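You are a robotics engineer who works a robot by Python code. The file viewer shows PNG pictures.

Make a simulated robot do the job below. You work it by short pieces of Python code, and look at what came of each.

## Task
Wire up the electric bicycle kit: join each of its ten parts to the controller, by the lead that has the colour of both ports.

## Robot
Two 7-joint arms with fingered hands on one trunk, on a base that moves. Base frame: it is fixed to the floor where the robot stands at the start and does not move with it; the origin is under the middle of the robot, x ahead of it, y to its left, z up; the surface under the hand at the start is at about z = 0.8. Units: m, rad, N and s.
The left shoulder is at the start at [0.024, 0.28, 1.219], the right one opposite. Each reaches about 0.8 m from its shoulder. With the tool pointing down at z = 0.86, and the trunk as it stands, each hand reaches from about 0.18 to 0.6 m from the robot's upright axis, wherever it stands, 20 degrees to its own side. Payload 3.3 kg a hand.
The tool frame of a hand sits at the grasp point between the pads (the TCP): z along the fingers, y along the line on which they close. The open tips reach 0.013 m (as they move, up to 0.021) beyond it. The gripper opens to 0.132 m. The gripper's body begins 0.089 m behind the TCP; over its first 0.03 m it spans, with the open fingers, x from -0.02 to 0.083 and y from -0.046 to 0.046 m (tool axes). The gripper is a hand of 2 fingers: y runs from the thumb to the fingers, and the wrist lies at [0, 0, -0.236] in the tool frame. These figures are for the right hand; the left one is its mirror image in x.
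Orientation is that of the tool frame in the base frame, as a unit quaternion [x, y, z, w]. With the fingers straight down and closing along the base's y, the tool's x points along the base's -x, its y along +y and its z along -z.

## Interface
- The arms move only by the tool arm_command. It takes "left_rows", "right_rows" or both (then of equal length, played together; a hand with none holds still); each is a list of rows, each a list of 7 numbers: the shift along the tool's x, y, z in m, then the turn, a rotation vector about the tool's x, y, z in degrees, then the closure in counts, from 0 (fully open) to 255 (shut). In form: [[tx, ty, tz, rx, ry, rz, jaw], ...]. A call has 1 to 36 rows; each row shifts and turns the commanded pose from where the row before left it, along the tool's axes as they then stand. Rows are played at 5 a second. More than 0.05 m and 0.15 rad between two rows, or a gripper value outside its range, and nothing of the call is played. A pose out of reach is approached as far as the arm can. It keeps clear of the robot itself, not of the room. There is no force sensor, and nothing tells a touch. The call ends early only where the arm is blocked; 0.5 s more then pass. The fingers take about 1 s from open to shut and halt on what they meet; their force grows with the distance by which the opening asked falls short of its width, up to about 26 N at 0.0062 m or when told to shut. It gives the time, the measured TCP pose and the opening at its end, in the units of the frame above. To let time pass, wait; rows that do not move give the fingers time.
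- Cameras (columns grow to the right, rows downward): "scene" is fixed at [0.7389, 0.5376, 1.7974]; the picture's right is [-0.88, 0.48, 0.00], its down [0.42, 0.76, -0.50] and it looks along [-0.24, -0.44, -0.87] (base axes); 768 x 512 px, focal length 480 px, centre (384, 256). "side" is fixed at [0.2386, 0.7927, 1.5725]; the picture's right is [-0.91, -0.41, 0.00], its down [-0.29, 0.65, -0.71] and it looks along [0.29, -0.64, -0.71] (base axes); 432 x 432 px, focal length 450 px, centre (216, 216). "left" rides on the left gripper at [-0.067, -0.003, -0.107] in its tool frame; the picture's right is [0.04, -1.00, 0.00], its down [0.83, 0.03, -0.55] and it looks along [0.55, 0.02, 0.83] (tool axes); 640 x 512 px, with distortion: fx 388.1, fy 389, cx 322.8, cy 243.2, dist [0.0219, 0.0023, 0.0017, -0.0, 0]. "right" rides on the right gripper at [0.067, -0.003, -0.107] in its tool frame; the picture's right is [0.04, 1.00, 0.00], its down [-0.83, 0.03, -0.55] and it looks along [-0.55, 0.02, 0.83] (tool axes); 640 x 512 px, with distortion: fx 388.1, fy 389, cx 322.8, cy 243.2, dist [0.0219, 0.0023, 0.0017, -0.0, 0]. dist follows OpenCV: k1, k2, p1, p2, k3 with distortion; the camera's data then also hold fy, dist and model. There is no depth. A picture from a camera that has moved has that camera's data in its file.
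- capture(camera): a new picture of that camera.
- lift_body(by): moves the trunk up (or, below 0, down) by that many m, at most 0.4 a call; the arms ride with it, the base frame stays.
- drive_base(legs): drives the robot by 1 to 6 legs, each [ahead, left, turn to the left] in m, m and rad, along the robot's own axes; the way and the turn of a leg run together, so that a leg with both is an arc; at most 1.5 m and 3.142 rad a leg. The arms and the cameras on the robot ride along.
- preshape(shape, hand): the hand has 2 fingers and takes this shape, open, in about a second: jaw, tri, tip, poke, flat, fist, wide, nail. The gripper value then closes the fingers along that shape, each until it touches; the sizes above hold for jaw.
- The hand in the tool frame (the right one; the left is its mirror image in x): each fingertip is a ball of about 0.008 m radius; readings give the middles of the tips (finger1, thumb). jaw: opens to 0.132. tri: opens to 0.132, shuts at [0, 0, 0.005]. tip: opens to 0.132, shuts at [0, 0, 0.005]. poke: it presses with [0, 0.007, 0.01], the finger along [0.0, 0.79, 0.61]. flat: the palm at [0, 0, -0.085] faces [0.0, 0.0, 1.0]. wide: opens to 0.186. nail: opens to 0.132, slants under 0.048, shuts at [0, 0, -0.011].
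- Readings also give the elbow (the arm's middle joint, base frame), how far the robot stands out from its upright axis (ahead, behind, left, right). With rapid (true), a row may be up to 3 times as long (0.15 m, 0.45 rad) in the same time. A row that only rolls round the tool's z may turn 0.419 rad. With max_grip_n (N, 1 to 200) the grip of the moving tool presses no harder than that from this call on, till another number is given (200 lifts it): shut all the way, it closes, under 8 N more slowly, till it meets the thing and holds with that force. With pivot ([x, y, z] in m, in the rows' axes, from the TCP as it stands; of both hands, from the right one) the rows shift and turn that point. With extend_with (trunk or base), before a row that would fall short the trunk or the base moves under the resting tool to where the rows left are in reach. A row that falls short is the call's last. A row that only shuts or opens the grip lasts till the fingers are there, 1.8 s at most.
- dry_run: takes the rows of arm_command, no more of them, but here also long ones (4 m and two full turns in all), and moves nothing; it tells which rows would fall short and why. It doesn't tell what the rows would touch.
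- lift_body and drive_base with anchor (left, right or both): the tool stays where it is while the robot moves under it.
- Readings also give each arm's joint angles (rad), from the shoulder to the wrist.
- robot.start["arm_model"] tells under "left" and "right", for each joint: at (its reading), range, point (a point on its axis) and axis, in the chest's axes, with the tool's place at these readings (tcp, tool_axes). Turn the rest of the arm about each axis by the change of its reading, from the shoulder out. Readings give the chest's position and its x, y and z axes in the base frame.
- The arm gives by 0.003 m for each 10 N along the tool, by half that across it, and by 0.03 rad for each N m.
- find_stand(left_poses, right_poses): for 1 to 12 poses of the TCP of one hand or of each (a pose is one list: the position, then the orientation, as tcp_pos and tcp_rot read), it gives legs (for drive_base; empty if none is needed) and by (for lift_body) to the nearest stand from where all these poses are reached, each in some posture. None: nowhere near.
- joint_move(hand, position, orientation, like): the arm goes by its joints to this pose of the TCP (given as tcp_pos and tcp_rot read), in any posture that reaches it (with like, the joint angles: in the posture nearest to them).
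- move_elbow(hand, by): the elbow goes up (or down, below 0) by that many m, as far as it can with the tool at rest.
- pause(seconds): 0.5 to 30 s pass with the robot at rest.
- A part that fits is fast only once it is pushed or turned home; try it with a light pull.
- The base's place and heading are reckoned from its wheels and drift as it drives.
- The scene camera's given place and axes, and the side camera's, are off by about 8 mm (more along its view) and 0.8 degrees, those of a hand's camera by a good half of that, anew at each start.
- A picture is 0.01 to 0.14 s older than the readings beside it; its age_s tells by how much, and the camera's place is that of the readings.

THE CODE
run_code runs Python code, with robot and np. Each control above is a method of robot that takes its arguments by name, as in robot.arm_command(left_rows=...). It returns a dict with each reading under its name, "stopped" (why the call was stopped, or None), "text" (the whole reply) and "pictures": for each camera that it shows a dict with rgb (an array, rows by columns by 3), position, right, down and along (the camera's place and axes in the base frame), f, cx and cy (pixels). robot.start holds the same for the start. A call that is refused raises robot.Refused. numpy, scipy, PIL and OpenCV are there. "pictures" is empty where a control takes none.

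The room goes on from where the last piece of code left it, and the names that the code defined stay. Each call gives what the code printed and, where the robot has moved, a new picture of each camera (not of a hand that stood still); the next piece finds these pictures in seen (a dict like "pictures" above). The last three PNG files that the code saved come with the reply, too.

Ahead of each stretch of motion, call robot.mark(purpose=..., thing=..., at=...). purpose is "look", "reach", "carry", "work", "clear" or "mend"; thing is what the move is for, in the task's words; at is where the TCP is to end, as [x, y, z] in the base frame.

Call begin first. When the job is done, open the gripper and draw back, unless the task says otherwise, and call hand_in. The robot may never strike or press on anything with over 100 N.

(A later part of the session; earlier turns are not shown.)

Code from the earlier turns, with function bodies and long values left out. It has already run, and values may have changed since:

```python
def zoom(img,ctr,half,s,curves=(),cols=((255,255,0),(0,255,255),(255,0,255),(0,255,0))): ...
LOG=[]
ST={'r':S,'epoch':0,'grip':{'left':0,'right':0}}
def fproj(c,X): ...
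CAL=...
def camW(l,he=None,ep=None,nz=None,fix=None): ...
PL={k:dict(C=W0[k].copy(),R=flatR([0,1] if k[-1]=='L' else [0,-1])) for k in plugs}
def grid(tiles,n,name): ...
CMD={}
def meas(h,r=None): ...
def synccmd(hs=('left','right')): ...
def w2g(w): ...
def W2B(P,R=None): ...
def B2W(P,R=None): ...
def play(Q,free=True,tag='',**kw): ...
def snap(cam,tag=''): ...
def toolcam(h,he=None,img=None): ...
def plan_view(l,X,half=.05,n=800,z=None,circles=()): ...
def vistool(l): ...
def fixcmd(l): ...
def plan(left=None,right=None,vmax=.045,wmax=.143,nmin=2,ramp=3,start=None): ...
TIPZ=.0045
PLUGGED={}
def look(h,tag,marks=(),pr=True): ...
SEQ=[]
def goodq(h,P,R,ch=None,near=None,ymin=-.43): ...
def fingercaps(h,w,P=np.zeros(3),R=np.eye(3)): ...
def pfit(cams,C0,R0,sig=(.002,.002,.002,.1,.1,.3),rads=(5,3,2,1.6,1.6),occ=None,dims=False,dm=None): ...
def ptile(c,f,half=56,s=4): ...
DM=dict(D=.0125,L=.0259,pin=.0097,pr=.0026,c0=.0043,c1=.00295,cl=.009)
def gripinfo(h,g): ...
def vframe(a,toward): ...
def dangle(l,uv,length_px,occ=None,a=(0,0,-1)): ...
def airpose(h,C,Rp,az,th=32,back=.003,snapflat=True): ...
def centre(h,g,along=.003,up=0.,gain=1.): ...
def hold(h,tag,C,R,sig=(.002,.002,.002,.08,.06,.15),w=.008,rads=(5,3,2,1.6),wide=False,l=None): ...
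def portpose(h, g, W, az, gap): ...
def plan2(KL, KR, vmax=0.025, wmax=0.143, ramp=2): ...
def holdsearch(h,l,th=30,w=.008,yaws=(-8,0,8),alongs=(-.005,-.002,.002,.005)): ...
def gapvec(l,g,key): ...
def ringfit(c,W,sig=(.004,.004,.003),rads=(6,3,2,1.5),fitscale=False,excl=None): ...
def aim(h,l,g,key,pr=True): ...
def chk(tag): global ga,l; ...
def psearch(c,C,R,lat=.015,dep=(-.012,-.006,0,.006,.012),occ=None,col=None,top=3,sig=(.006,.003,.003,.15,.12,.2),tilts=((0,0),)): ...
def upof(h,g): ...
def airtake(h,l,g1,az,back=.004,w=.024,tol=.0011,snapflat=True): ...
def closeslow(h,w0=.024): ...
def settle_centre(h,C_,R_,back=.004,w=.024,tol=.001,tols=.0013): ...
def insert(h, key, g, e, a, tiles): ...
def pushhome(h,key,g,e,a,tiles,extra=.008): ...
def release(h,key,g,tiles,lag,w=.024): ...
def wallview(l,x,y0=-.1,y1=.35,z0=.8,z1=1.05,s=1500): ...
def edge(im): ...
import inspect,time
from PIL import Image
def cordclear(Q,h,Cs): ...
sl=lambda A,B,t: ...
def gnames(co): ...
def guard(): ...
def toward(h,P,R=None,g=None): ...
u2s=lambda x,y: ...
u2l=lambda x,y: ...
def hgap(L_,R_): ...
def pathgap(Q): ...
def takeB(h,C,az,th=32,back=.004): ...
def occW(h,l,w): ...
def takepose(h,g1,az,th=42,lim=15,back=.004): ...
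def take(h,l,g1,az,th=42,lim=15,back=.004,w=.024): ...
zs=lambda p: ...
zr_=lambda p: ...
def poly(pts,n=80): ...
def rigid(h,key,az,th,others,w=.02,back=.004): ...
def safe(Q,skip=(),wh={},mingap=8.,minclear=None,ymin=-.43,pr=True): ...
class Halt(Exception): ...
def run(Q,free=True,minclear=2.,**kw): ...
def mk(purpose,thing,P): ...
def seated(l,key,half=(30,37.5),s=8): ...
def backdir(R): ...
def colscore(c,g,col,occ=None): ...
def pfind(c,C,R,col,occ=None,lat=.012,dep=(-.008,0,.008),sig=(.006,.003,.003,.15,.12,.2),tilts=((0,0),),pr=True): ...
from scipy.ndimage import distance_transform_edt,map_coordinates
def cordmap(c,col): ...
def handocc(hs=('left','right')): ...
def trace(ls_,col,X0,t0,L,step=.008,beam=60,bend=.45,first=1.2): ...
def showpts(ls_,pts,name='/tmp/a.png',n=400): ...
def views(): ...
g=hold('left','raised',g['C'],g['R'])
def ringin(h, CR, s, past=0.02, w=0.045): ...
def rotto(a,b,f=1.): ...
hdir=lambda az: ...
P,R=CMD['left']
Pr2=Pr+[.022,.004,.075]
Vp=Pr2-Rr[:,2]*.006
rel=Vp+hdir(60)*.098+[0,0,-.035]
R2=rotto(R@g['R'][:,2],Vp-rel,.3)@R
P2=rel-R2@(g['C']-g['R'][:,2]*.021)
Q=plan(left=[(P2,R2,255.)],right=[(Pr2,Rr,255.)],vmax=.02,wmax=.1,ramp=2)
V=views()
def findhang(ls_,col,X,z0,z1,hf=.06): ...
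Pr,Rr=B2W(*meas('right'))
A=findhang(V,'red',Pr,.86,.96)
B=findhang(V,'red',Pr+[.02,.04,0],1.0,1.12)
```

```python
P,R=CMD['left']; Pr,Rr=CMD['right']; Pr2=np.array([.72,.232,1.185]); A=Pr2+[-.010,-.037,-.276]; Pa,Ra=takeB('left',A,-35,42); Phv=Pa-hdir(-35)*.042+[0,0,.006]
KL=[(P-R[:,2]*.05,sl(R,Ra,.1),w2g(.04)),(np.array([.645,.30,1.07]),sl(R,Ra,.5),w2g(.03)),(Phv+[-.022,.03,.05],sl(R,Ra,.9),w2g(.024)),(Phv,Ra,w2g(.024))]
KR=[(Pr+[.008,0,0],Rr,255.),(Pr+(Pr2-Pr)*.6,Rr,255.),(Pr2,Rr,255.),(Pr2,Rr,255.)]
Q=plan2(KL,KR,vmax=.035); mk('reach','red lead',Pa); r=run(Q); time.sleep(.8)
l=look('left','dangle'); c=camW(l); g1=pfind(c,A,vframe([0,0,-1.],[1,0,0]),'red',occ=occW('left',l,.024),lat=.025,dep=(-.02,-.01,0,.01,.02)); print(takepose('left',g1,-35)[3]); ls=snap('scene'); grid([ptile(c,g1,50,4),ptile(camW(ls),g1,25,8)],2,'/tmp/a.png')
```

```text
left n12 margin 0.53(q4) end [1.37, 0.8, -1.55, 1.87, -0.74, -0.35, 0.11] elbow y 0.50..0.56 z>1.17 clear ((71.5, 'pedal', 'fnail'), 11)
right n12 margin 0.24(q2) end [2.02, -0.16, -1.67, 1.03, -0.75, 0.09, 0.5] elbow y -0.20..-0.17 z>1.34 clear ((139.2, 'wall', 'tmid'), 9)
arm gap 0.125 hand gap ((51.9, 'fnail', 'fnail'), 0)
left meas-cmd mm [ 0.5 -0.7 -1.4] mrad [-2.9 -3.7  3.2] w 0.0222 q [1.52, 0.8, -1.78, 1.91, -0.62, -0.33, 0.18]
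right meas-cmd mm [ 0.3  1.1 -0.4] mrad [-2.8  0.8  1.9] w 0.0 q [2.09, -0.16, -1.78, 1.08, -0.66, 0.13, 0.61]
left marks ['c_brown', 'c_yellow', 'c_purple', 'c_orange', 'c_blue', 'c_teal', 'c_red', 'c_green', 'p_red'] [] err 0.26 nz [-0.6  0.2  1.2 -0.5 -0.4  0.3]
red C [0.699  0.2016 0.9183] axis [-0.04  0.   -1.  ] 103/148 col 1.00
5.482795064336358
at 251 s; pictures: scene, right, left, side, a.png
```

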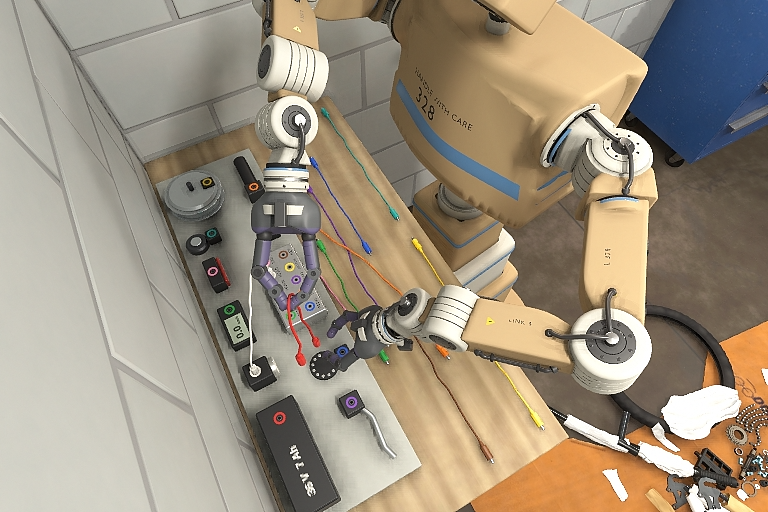

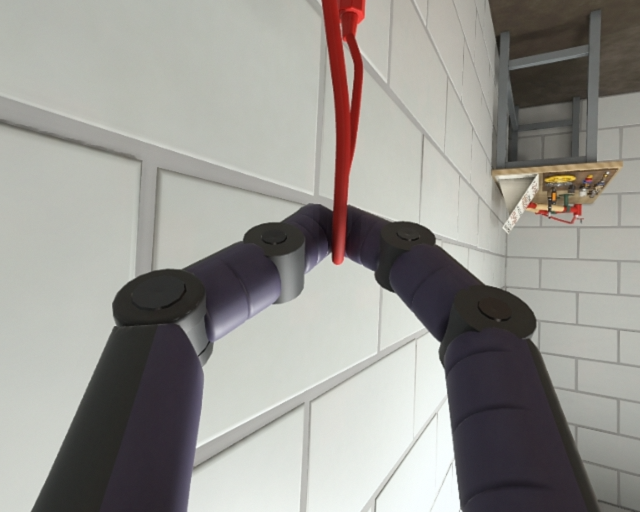

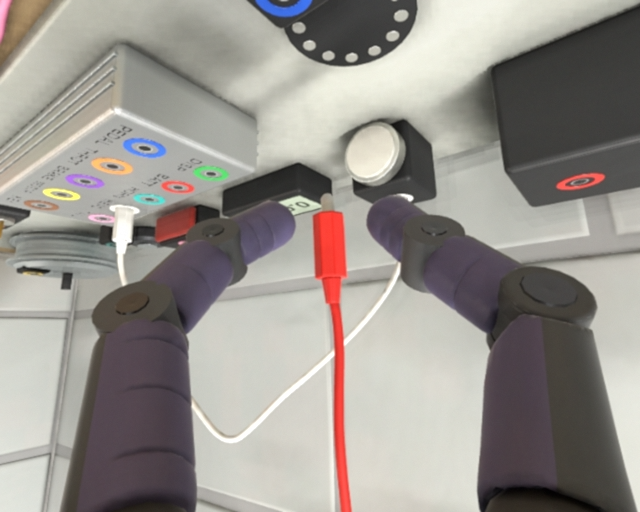

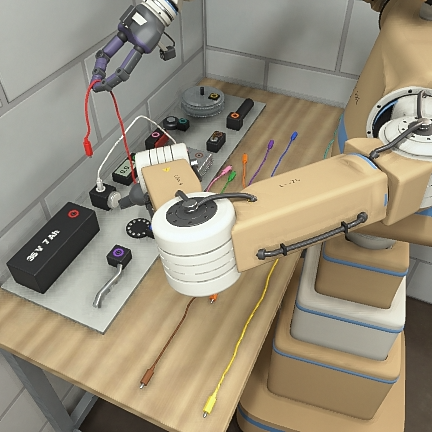

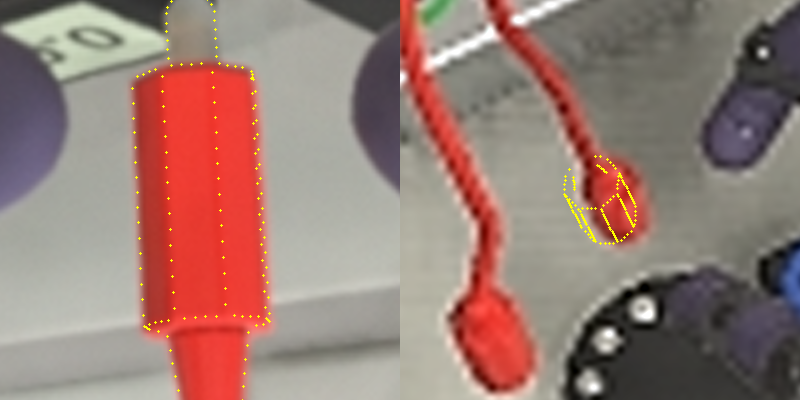

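```python
def holdc(h,tag,g0,col,l=None,w=.009,pr=True,sig=(.002,.002,.002,.08,.06,.15)):
    q=l or snap(h,tag); tc=toolcam(h,img=q['c']['rgb']); occ=fingercaps(h,w); best=None
    for dy,dz in((0,0),(-.0012,0),(.0012,0),(-.0025,0),(.0025,0),(0,.002),(0,-.002)):
        k=pfit([tc],g0['C']+[0,dy,0]+g0['R'][:,2]*dz,g0['R'],sig,rads=(4,2.5,1.6),occ=occ); s=k['good']*(.3+max(colscore(tc,k,col,occ),0))*(1.08 if dy==dz==0 else 1)
        if best is None or s>best[0]: best=(s,k)
    g=best[1]; g['tc']=tc; g['l']=q; g['cs']=colscore(tc,g,col,occ)
    if pr: print(tag.ljust(9),gripinfo(h,g),'col %.2f'%g['cs'],'w',ST['r'][h+'_width'])
    SEQ.append(ptile(tc,g,(36,60),3)); return g
def still(h,col,g1,w=.024,n=5):
    for i in range(n):
        l=look(h,'dangle',pr=False); c=camW(l); g2=pfind(c,g1['C'],g1['R'],col,occ=occW(h,l,w),lat=.008,dep=(-.004,0,.004),pr=False); d=g2['C']-g1['C']; g1=g2
        if np.linalg.norm(d)<.0015: break
        time.sleep(.25)
    print('still after',i,np.round(g1['C'],4),np.round(g1['R'][:,2],2),g1['good'],'moved %.1f'%(np.linalg.norm(d)*1e3)); return l,g1
def take2(h,col,g1,az,th=42,lim=12,back=.004,w=.024,skip=(),mingap=6):
    l,g1=still(h,col,g1,w); fixcmd(l); Pa,Ra,d,daz=takepose(h,g1,az,th,lim,back); P,R=CMD[h]; gc=w2g(w); keys=[(Pa,Ra,gc)]
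    if (Pa-P)@d>.022: keys=[(Pa-d*.018+[0,0,np.clip((P[2]-Pa[2])*.2,-.003,.003)],Ra,gc)]+keys
    run(plan(**{h:keys},vmax=.014,ramp=1),free=False,pr=False,skip=skip,mingap=mingap); SEQ.clear(); C,Rp=W2B(g1['C'],g1['R']); C_,R_=Ra.T@(C-Pa),Ra.T@Rp
    for it in range(3):
        q=snap(h,'around'); tc=toolcam(h,img=q['c']['rgb']); g=pfind(tc,C_,R_,col,occ=fingercaps(h,w),lat=.007,dep=(-.004,0,.004),pr=False); g=holdc(h,'around',g,col,l=q,w=w)
        if g['good']<55 or g['cs']<.4: raise Halt('poor fit')
        if abs(upof(h,g))<.0012 and abs(g['C'][1]+.0006*(1 if h=='left' else 1))<.0016 and .001<(g['C']-[0,0,TIPZ])@g['R'][:,2]<.007: break
        if it==2: raise Halt('not centred')
        P,R=centre(h,g,back); C_,R_=g['C']-R.T@(P-CMD[h][0]),g['R']; play({h:[(P,R,gc)]},free=False)
    closeslow(h,w); return holdc(h,'shut',g,col)
try: g=take2('left','red',g1,-35)
finally: grid(SEQ,4,'/tmp/a.png')
```

```text
still after 0 [0.6983 0.2025 0.9188] [-0.04 -0.   -1.  ] 100 moved 1.3
left vis-cmd mm [-0.5  0.7 -0.4] mrad [-2.5 -0.9  0.4]
left meas-cmd mm [ 1.4 -1.7  1.8] mrad [ 4.8  1.4 -5. ] w 0.0222 q [1.55, 0.67, -1.75, 1.8, -0.71, -0.34, 0.32]
around    up -0.7 side -2.2 along 3.9 theta 47.1 yaw -0.4 roll 2.8 (83/140) col 1.00 w 0.0222
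left meas-cmd mm [ 1.1 -1.7  1.8] mrad [3.7 0.6 3.6] w 0.0135 q [1.55, 0.67, -1.75, 1.81, -0.72, -0.35, 0.33]
shut      up -0.8 side -0.1 along 3.5 theta 50.4 yaw 1.0 roll -1.0 (69/112) col 1.00 w 0.0135
at 253 s; pictures: scene, left, side, a.png
```

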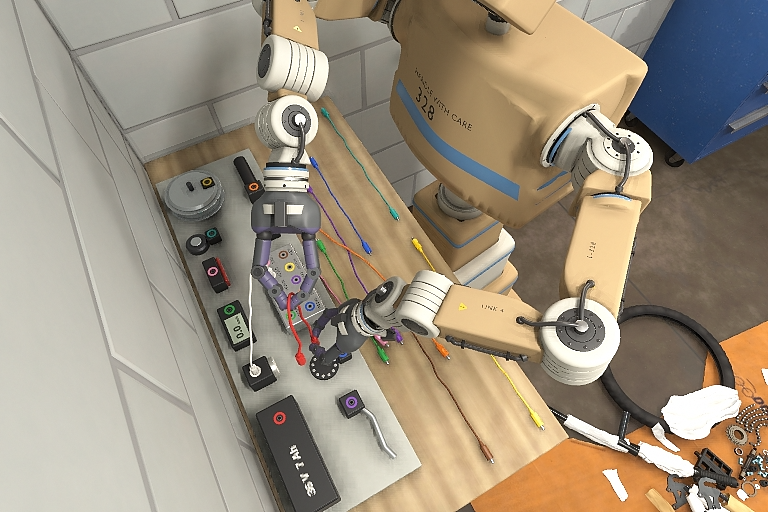

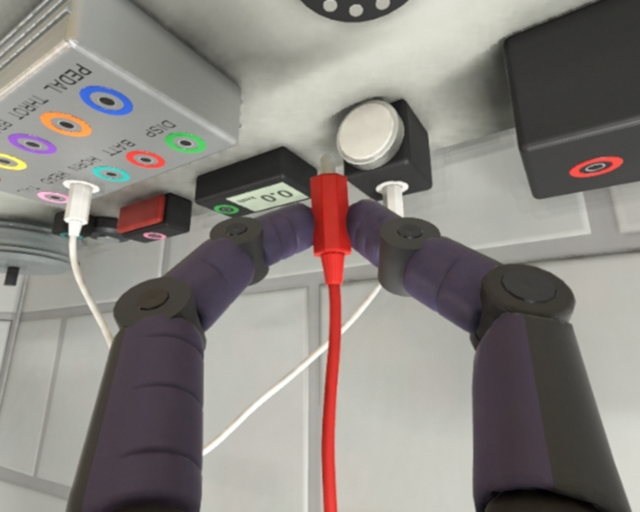

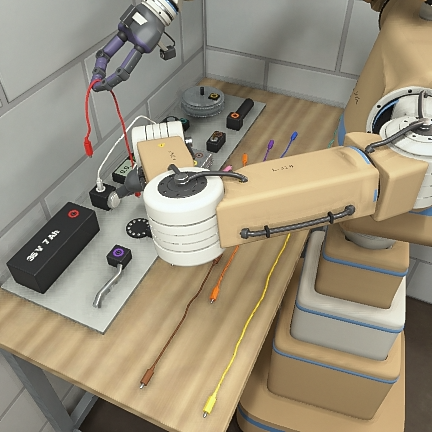

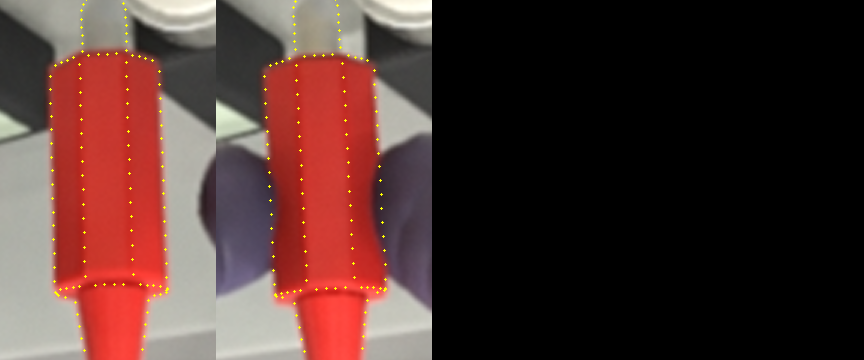

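```python
def aim2(h,l,g,key,pr=True): return aim(h,l,g,key,pr)
def over(h,key,g,col,tiles):
    l=look(h,'over',pr=False); g=holdc(h,'over',g,col,l=l); e,a=aim(h,l,g,key); tiles.append(g['tile']); return g,e,a,l
def seat(h,key,g,col,e,a,tiles,extra=.008):
    P,R=CMD[h]; Rn=rotto(a,[0,0,-1],.6 if np.hypot(*a[:2])>.04 else 0)@R; tip=g['C']+g['R'][:,2]*(DM['L']/2+DM['pin']); dP=R@tip-Rn@tip
    play({h:[(P+dP-[e[0],e[1],0]+[0,0,-(e[2]-.002)*.8],Rn,255.),(P+dP-e+[0,0,-.0032],Rn,255.)]},free=False)
    l=look(h,'entering',pr=False); g=holdc(h,'entering',g,col,l=l); e,a=aim(h,l,g,key); tiles.append(g['tile'])
    if not(e[2]<-.0012 and np.hypot(*e[:2])<.0022): return g,e,a,False
    P,R=CMD[h]; d=DM['pin']+e[2]+extra; lat=np.r_[a[:2]*.012-e[:2]*.3,0]; off0=meas(h)[0]-P
    play({h:[(P+lat*min(1,(i+1)/2)+[0,0,-d*(i+1)/3],R,255.) for i in range(3)]},free=False)
    l=look(h,'home',pr=False); g=holdc(h,'home',g,col,l=l); e,a=aim(h,l,g,key); tiles.append(zoom(l['c']['rgb'],(330,210),(48,60),5)); lag=meas(h)[0]-CMD[h][0]-off0; print('lag',np.round(lag*1e3,1))
    if e[2]>-.0083: return g,e,a,False
    P,R=CMD[h]; lag[:2]*=.5; play({h:[(P+lag*.6,R,255.),(P+lag+[0,0,.004],R,255.)]},free=False); print('pull',np.round((meas(h)[0]-CMD[h][0]-off0)*1e3,1))
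    l=look(h,'pulled',pr=False); g=holdc(h,'pulled',g,col,l=l); e,a=aim(h,l,g,key); tiles.append(zoom(l['c']['rgb'],(330,210),(48,60),5))
    return g,e,a,e[2]<-.008
def letgo(h,key,w=.028):
    P,R=CMD[h]; play({h:[(P-[0,0,.0015],R,w2g(w))]},free=False); PLUGGED[key]=1; synccmd((h,))
Pp,Rp=W2B(*portpose('left',g,CAL['W']['p_red'],-33,.005)); P,R=CMD['left']; Pr,Rr=CMD['right']; Pr2=np.array([.722,.236,1.118])
KL=[(P+(Pp-P)*.4+[0,0,.010],sl(R,Rp,.5),255.),(Pp+[-.012,-.008,.007],Rp,255.),(Pp,Rp,255.)]; KR=[(Pr+(Pr2-Pr)*.4,Rr,255.),(Pr+(Pr2-Pr)*.9,Rr,255.),(Pr2,Rr,255.)]
mk('carry','red lead',Pp-[0,0,.0145]); r=run(plan2(KL,KR,vmax=.022),wh={'left':.012}); SEQ.clear(); tiles=[]
g,e,a,l=over('left','p_red',g,'red',tiles); ok=False
if np.hypot(*e[:2])<.005 and g['good']>55: mk('work','red lead',Pp-[0,0,.0145]); g,e,a,ok=seat('left','p_red',g,'red',e,a,tiles)
print(ok); grid(tiles,4,'/tmp/a.png')
```

```text
left n9 margin 0.74(q4) end [1.36, 0.61, -1.64, 1.13, -0.45, 0.09, -0.21] elbow y 0.46..0.48 z>1.16 clear ((22.1, 'batt', 'fnail'), 8)
right n9 margin 0.24(q2) end [1.89, -0.15, -1.74, 1.1, -0.65, -0.04, 0.48] elbow y -0.17..-0.17 z>1.30 clear ((137.2, 'wall', 'tmid'), 8)
arm gap 0.088 hand gap ((91.0, 'wrist', 'fknuck'), 3)
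left meas-cmd mm [ 0.7  0.2 -0.3] mrad [ 6.4  2.  -0.7] w 0.0134 q [1.42, 0.63, -1.74, 1.18, -0.39, 0.09, -0.14]
right meas-cmd mm [ 0.3 -0.5  0.5] mrad [ 1.  -1.5 -2.4] w 0.0 q [1.95, -0.14, -1.82, 1.16, -0.58, -0.01, 0.57]
over      up -1.7 side 0.1 along 3.4 theta 47.5 yaw 0.4 roll -0.7 (85/110) col 1.00 w 0.0134
tip-port mm [1.7 0.  5.3] tilt deg [ 2.9 -0.7] ring 77 [ 0.4 -0.3 -0.2]
left meas-cmd mm [ 0.7 -0.   0.2] mrad [-1.1 -3.5 -1.2] w 0.0134 q [1.42, 0.61, -1.75, 1.14, -0.41, 0.1, -0.13]
entering  up -1.8 side 0.0 along 3.4 theta 47.6 yaw -0.1 roll -0.7 (67/106) col 1.00 w 0.0134
tip-port mm [ 0.7 -0.5 -2.6] tilt deg [ 1.4 -0.1] ring 75 [ 0.7 -0.4 -0.3]
left meas-cmd mm [ 3.1 -2.3  7.2] mrad [ -3.2 -14.1   1.5] w 0.0136 q [1.39, 0.59, -1.74, 1.1, -0.38, 0.12, -0.15]
home      up -1.3 side -0.0 along 2.3 theta 53.4 yaw 0.2 roll -0.5 (65/90) col 0.94 w 0.0136
tip-port mm [  0.2   0.8 -12.3] tilt deg [-3.   2.7] ring 19 [-2.1  2.5 -1.1]
lag [ 2.3 -2.2  7. ]
left meas-cmd mm [ 1.2 -0.7 -3.5] mrad [ 2.6  2.8 -0. ] w 0.0135 q [1.4, 0.59, -1.74, 1.12, -0.41, 0.11, -0.14]
pull [ 0.5 -0.6 -3.7]
pulled    up -2.0 side -0.1 along 3.3 theta 57.6 yaw -0.2 roll -0.5 (62/89) col 0.84 w 0.0135
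tip-port mm [ -0.9   0.2 -11.3] tilt deg [-7.1  5.7] ring 20 [-1.4  0.5 -0.5]
True
at 259 s; pictures: scene, right, left, side, a.png
```

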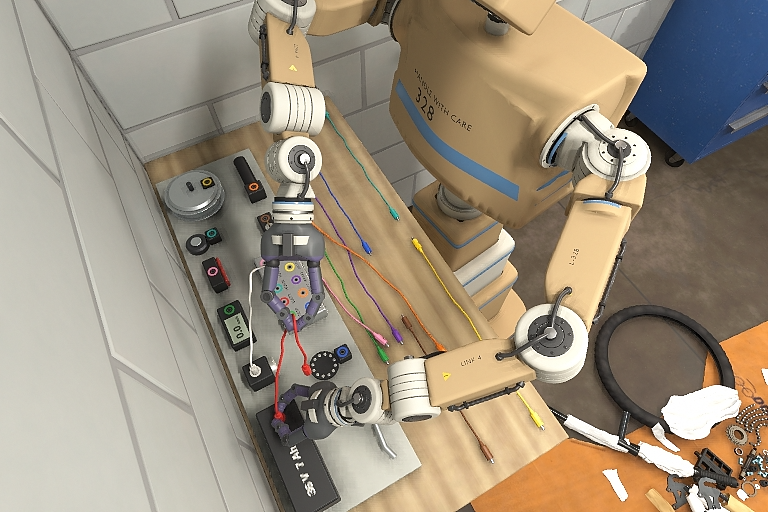

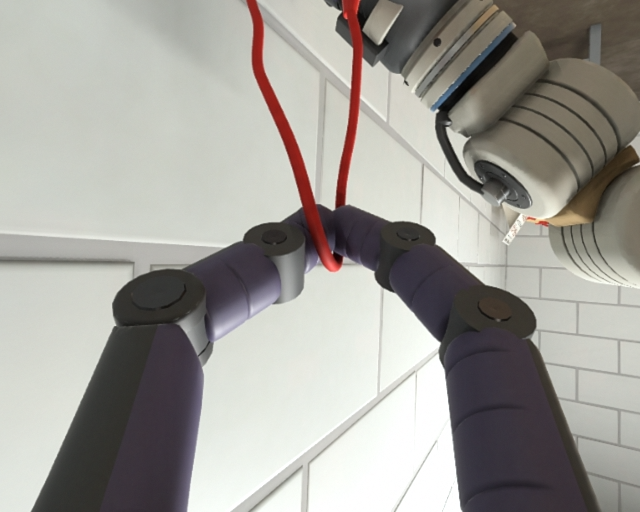

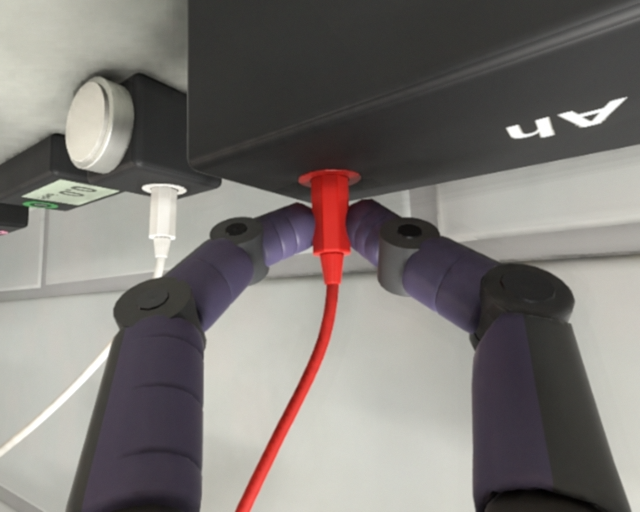

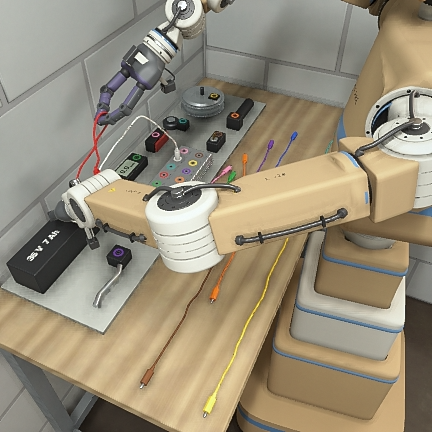

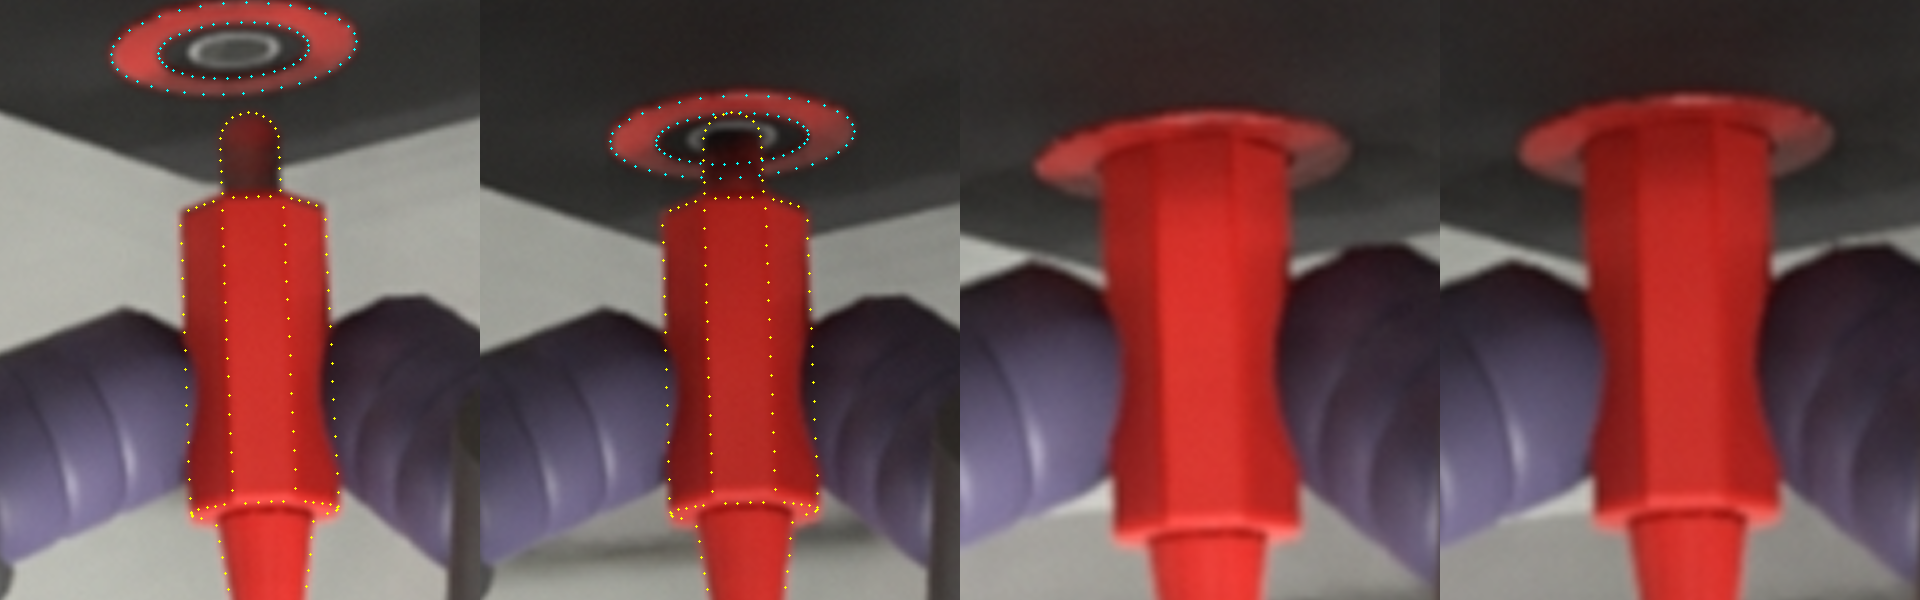

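```python
V=views(); Pr,Rr=B2W(*meas('right')); B=findhang(V,'red',Pr+[.016,.046,0],.95,1.06,hf=.04); print(np.round(B-Pr,3))
CA=trace(V,'red',CAL['W']['p_red']+[0,0,.035],[0,0,1.],.25,first=.7); print(np.round(CA[::4],3)); showpts(V,np.vstack([CA,B]))
Pa,Ra=takeB('left',B,-45,42); print(hgap((Pa,Ra,.024),(*CMD['right'],0)),np.round(goodq('left',Pa,Ra),1)); cordclear({'left':[(Pa,Ra,w2g(.024))]},'left',poly(CA))
```

```text
red hangs at [0.734 0.274 1.016] score 12.1 views 3
[ 0.011  0.04  -0.102]
[[0.814 0.288 0.912]
 [0.807 0.281 0.942]
 [0.795 0.269 0.969]
 [0.783 0.259 0.997]
 [0.767 0.251 1.023]
 [0.754 0.238 1.049]
 [0.745 0.239 1.079]
 [0.731 0.24  1.108]]
(49.5, 'palm', 'fknuck') [ 1.6  0.8 -1.4  1.5 -1.   0.1 -0.2]
left cord clearance (33.5, 0, 'tnail') end (33.5, 0, 'tnail')
at 259 s; pictures: a.png
```

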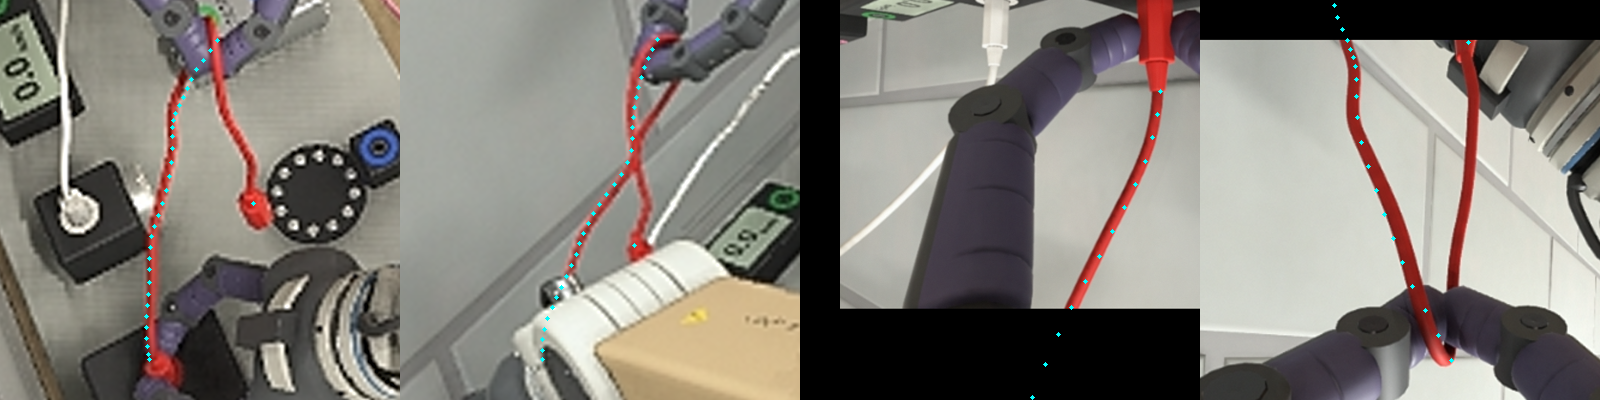

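```python
mk('clear','red lead',CMD['left'][0]+backdir(CMD['left'][1])*.04); letgo('left','p_red')
B=B-[0,0,.003]; Pa,Ra=takeB('left',B,-45,44); Phv=Pa-hdir(-45)*.04+[0,0,.004]; P,R=CMD['left']; b=backdir(R)
KL=[(P+b*.035+[0,0,.008],R,w2g(.028)),(Phv+[.008,.022,-.06],sl(R,Ra,.6),w2g(.024)),(Phv,Ra,w2g(.024))]
Q=plan(left=KL,vmax=.028,ramp=2); obs=np.vstack([poly(CA),B+np.linspace(-.025,.1,30)[:,None]*[0,0,1]]); cordclear(Q,'left',obs)
mk('reach','red lead',Pa); r=run(Q)
l=look('left','dangle'); c=camW(l); g1=pfind(c,B,vframe([0,0,-1.],[1,0,0]),'red',occ=occW('left',l,.024),lat=.02,dep=(-.012,0,.012),tilts=((0,0),(15,0),(-15,0))); print(takepose('left',g1,-45)[3]); ls=snap('scene'); grid([ptile(c,g1,50,4),ptile(camW(ls),g1,25,8)],2,'/tmp/a.png')
```

```text
left meas-cmd mm [ 0.3 -0.9  1.4] mrad [ 3.1 -2.   0.7] w 0.0169 q [1.4, 0.59, -1.74, 1.12, -0.41, 0.1, -0.14]
left cord clearance (19.1, 0, 'tball') end (36.5, 8, 'fball')
left n9 margin 0.59(q5) end [1.66, 0.93, -1.57, 1.6, -0.87, 0.2, -0.15] elbow y 0.46..0.53 z>1.17 clear ((8.0, 'p_red', 'tball'), 0)
arm gap 0.111 hand gap ((76.1, 'fmid', 'fknuck'), 8)
left meas-cmd mm [-0.8  0.7 -1.1] mrad [-0.8 -4.   0.1] w 0.0253 q [1.74, 0.94, -1.7, 1.65, -0.78, 0.22, -0.1]
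left marks ['c_brown', 'c_yellow', 'c_purple', 'c_orange', 'c_blue', 'c_teal', 'c_red', 'c_green', 'p_green'] [] err 0.15 nz [ 0.2 -0.1  0.9 -0.5 -1.2 -0.4]
red C [0.7348 0.27   0.9988] axis [-0.01  0.01 -1.  ] 117/135 col 1.00
-4.438265050845246
at 263 s; pictures: scene, left, side, a.png
```

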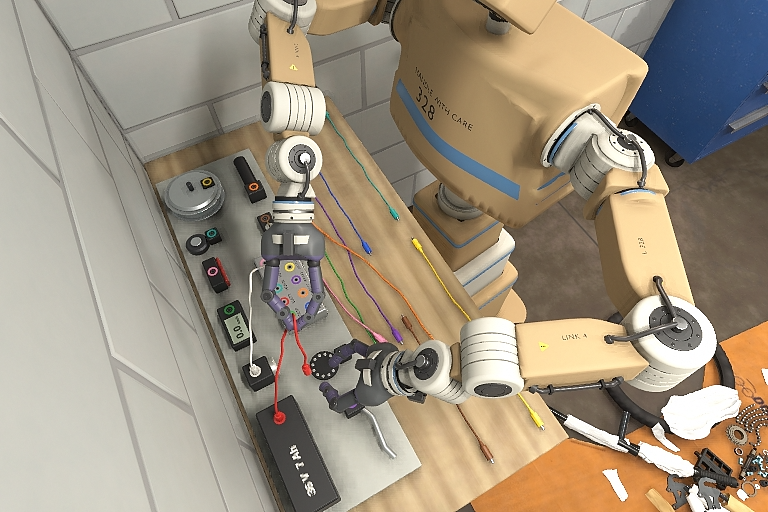

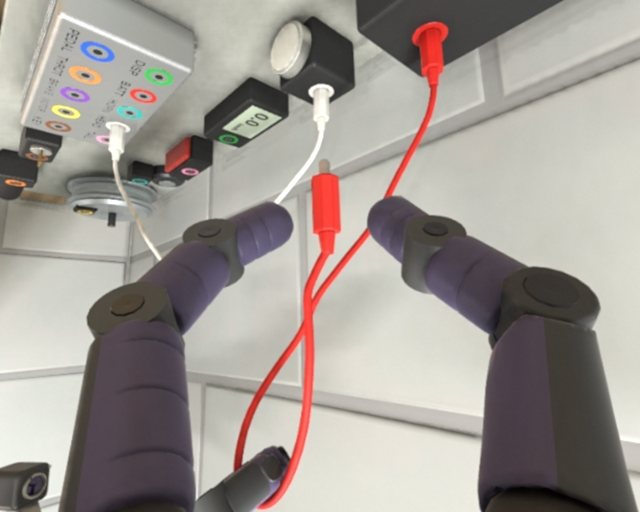

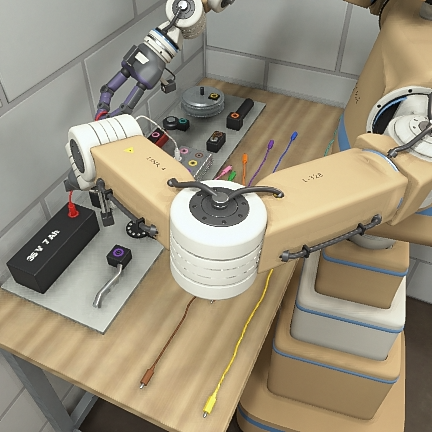

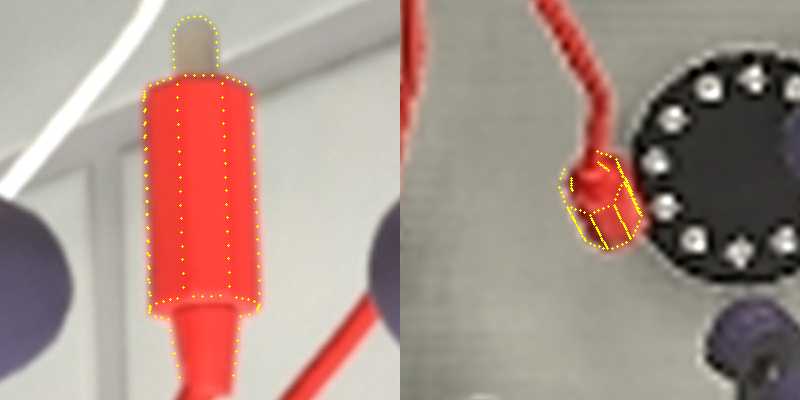

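```python
def letgo(h,key,w=.028):
    P,R=CMD[h]; P=P-[0,0,.003]; play({h:[(P,R,255.),(P,R,w2g(w))]},free=False); PLUGGED[key]=1; synccmd((h,))
try: g=take2('left','red',g1,-45,th=42)
finally: grid(SEQ,4,'/tmp/a.png')
V=views(); P,R=vistool(V[2]); X0=P+R@(g['C']-g['R'][:,2]*.021); CR=trace(V,'red',X0,[0,0,1.],.385,first=.9,bend=.6); print(np.round(CR[::3],3)); showpts(V,CR,'/tmp/b.png')
```

```text
still after 0 [0.735  0.2699 0.9987] [ 0.02 -0.01 -1.  ] 116 moved 0.2
left vis-cmd mm [-0.1  0.4 -0.6] mrad [-1.1 -0.1 -3.4]
left meas-cmd mm [0.1 0.2 1.2] mrad [-2.8  4.2  3.6] w 0.0253 q [1.72, 0.77, -1.75, 1.46, -0.74, 0.28, -0.17]
around    up -0.9 side 0.9 along 4.5 theta 45.9 yaw 0.7 roll -2.0 (120/152) col 1.00 w 0.0253
left meas-cmd mm [0.1 0.2 1.2] mrad [-2.8  4.2  3.6] w 0.0165 q [1.72, 0.77, -1.75, 1.46, -0.74, 0.28, -0.17]
shut      up -1.1 side -0.5 along 4.2 theta 46.1 yaw -0.5 roll -1.2 (69/114) col 1.00 w 0.0165
[[0.737 0.27  1.02 ]
 [0.727 0.267 1.042]
 [0.726 0.266 1.066]
 [0.728 0.263 1.089]
 [0.725 0.254 1.112]
 [0.719 0.239 1.127]
 [0.718 0.224 1.113]
 [0.727 0.223 1.091]
 [0.74  0.227 1.072]
 [0.752 0.235 1.052]
 [0.761 0.243 1.032]
 [0.773 0.255 1.016]
 [0.786 0.274 1.012]
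 [0.795 0.292 1.022]
 [0.796 0.309 1.039]
 [0.792 0.316 1.061]
 [0.786 0.317 1.084]]
at 268 s; pictures: scene, left, side, a.png, b.png
```

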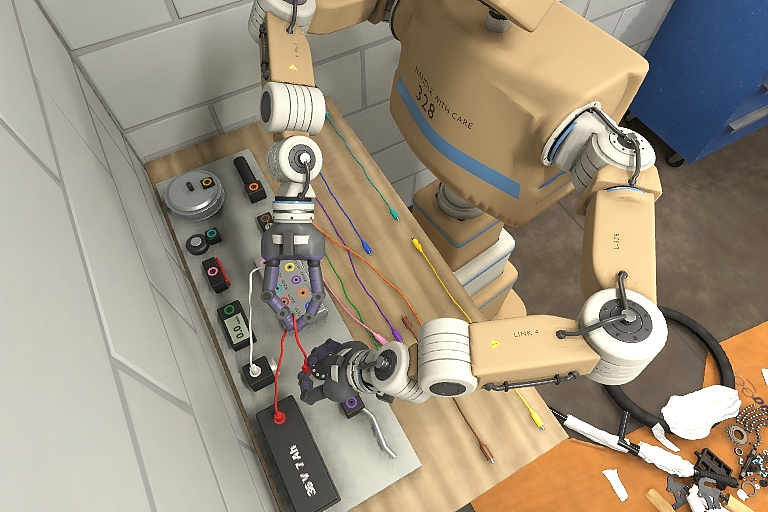

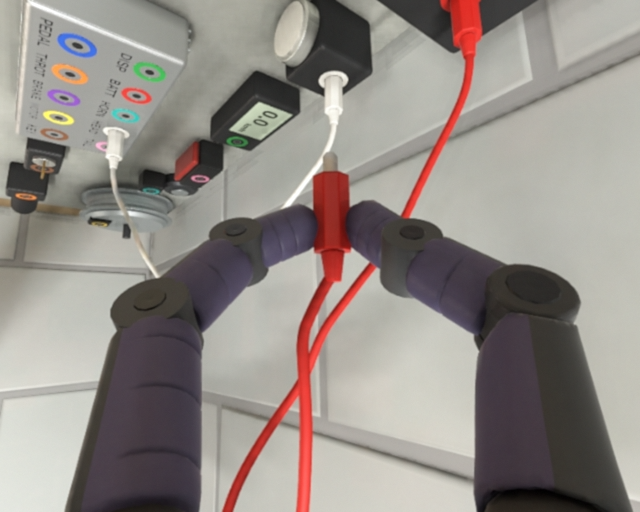

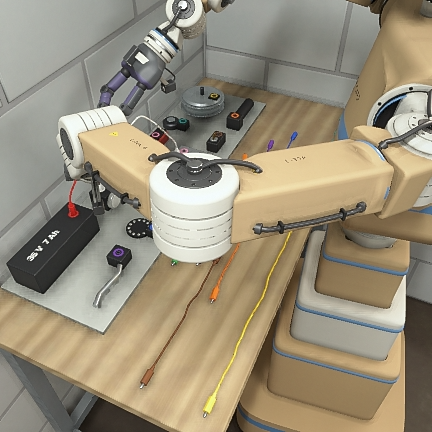

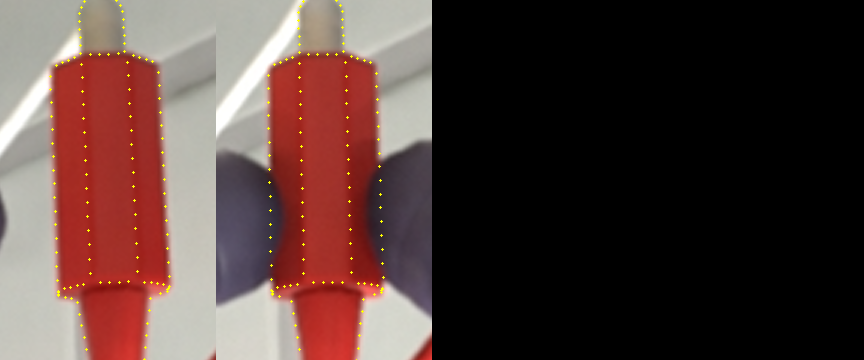

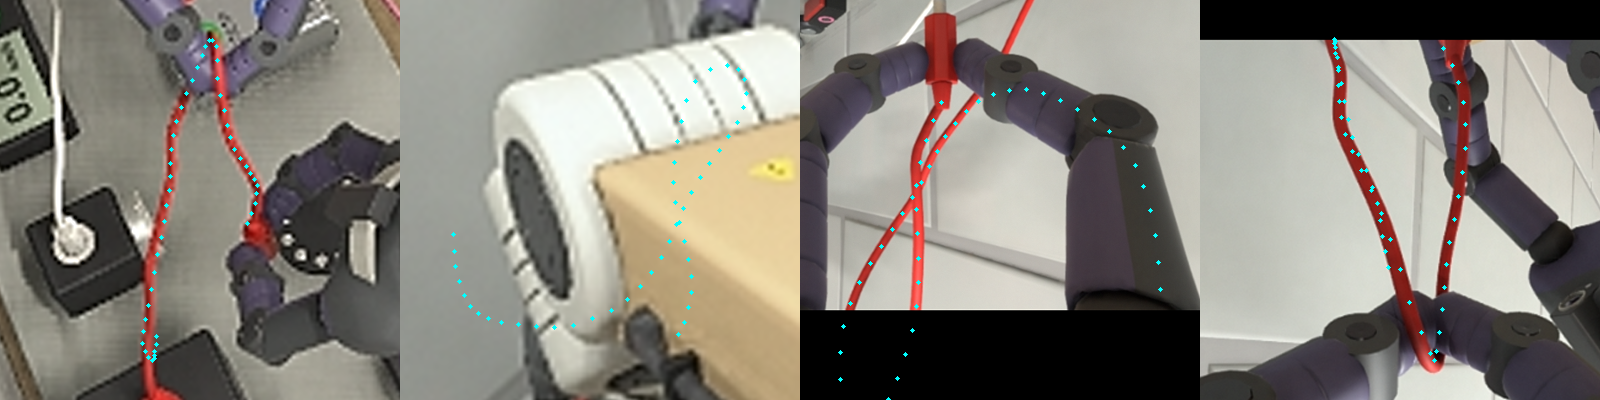

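```python
Pr,Rr=CMD['right']; Pr=Pr-[0,0,.006]; P2=Pr-Rr[:,2]*.045-[0,0,.015]; gw=w2g(.085)
Q={'right':[(Pr,Rr,255.),(Pr,Rr,gw)]}; Q['right']+=plan(right=[(P2,Rr,gw)],vmax=.016,ramp=1,start={'right':(Pr,Rr,gw)})['right'] if False else [(Pr+(P2-Pr)*t,Rr,gw) for t in(.25,.65,1.)]
mk('clear','red lead',P2); r=run(Q,wh={'left':.012})
```

```text
right n5 margin 0.25(q2) end [1.92, -0.01, -1.73, 1.36, -0.66, -0.13, 0.55] elbow y -0.21..-0.17 z>1.30 clear ((111.9, 'wall', 'tnail'), 1)
arm gap 0.089 hand gap ((25.5, 'palm', 'fnail'), 1)
right meas-cmd mm [-1.4 -2.6 -0.6] mrad [ 0.8 -1.3 -2. ] w 0.0814 q [1.97, -0.01, -1.79, 1.4, -0.61, -0.12, 0.62]
at 270 s; pictures: scene, right, side
```

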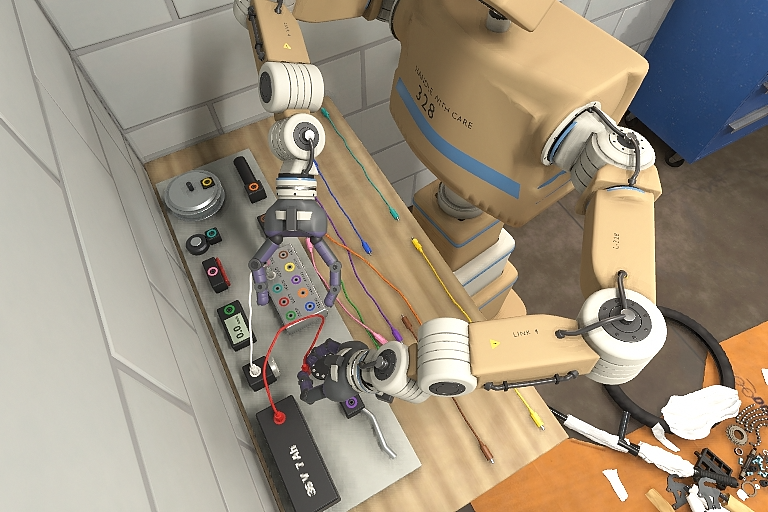

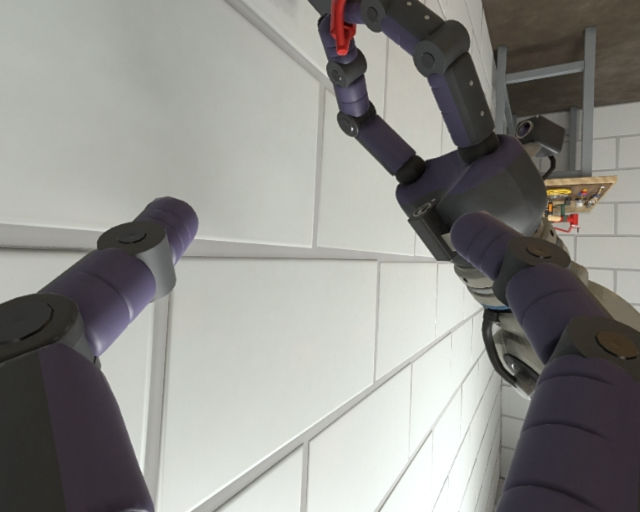

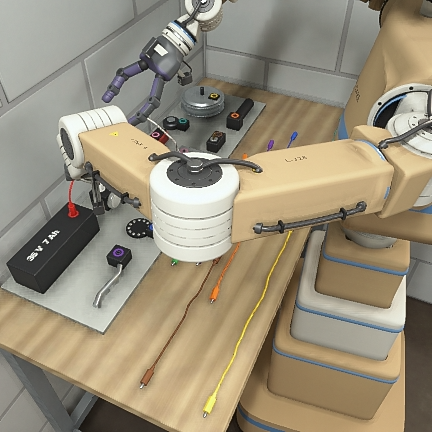

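```python
time.sleep(.5); V=views(); SEQ.clear(); g=holdc('left','free',g,'red',l=V[2]); P,R=vistool(V[2]); X0=P+R@(g['C']-g['R'][:,2]*.021); CR=trace(V,'red',CAL['W']['p_red']+[0,0,.035],[0,-.3,1.],.385,first=1.,bend=.5); print(np.round(X0,3),np.round(CR[::3],3)); showpts(V,CR,'/tmp/b.png'); Image.fromarray(V[2]['c']['rgb']).save('/tmp/a.png')
```

```text
free      up -0.4 side 0.0 along 4.1 theta 45.3 yaw -1.0 roll -0.6 (75/111) col 1.00 w 0.0164
[0.736 0.269 1.02 ] [[0.814 0.288 0.912]
 [0.809 0.285 0.935]
 [0.806 0.274 0.955]
 [0.807 0.256 0.97 ]
 [0.802 0.237 0.984]
 [0.789 0.218 0.99 ]
 [0.771 0.203 0.993]
 [0.751 0.189 0.994]
 [0.731 0.178 0.99 ]
 [0.709 0.175 0.98 ]
 [0.687 0.178 0.974]
 [0.67  0.191 0.978]
 [0.678 0.21  0.986]
 [0.694 0.225 0.995]
 [0.711 0.241 1.003]
 [0.727 0.258 1.008]
 [0.734 0.279 1.013]]
at 270 s; pictures: b.png, a.png
```

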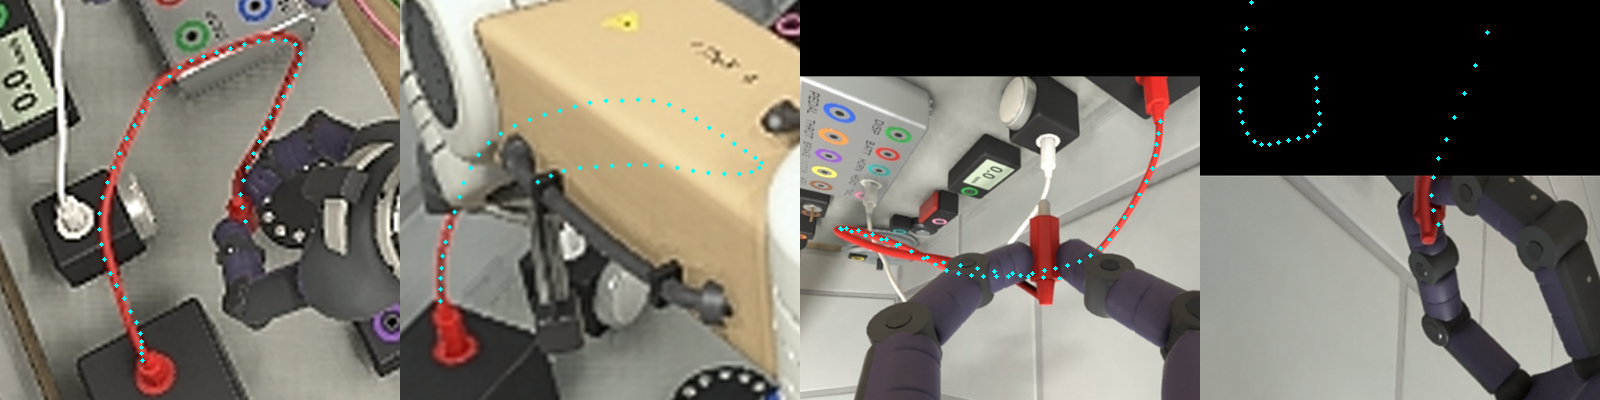

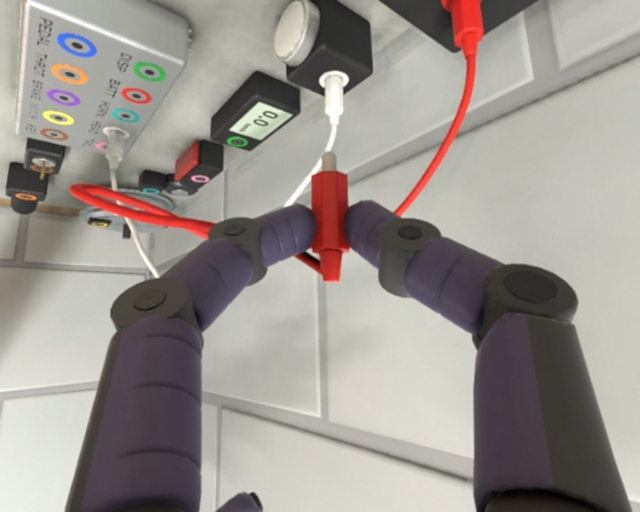

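```python
nl=[x for x in LOG if x['tag'] in('nails nail','nails jaw')]
for x in nl: print(x['cam'],x['tag'],x['r']['left_shape'],x['r']['left_width'],x['r']['left_fingertips'])
grid([x['c']['rgb'] for x in nl],2,'/tmp/b.png')
ls=snap('scene'); Image.fromarray(plan_view(ls,(.53,.06),half=.25,n=1000)).save('/tmp/a.png'); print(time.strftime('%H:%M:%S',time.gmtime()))
```

```text
right nails jaw jaw 0.0127 [[0.0001, 0.0153, 0.0039], [0.0001, -0.0144, 0.0046]]
left nails jaw jaw 0.0127 [[0.0001, 0.0153, 0.0039], [0.0001, -0.0144, 0.0046]]
scene nails jaw jaw 0.0127 [[0.0001, 0.0153, 0.0039], [0.0001, -0.0144, 0.0046]]
right nails nail nail 0.0205 [[-0.0008, 0.0153, -0.0113], [-0.0001, -0.0192, -0.0114]]
left nails nail nail 0.0205 [[-0.0008, 0.0153, -0.0113], [-0.0001, -0.0192, -0.0114]]
Traceback (most recent call last):
  File "code219", line 3, in <module>
    grid([x['c']['rgb'] for x in nl],2,'/tmp/b.png')
    ~~~~^^^^^^^^^^^^^^^^^^^^^^^^^^^^^^^^^^^^^^^^^^^^
  File "code21", line 30, in grid
    Image.fromarray(np.vstack([np.hstack(tiles[i:i+n]) for i in range(0,len(tiles),n)])).save(name)
                    ~~~~~~~~~^^^^^^^^^^^^^^^^^^^^^^^^^^^^^^^^^^^^^^^^^^^^^^^^^^^^^^^^^^
ValueError: all the input array dimensions except for the concatenation axis must match exactly, but along dimension 1, the array at index 0 has size 1280 and the array at index 1 has size 1408
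at 270 s; pictures: none, as the robot has not moved
```

```python
grid([x['c']['rgb'] for x in nl if x['cam']!='scene'],2,'/tmp/b.png')
ls=snap('scene'); Image.fromarray(plan_view(ls,(.53,.06),half=.25,n=1000)).save('/tmp/a.png')
```

```text
at 270 s; pictures: b.png, a.png
```

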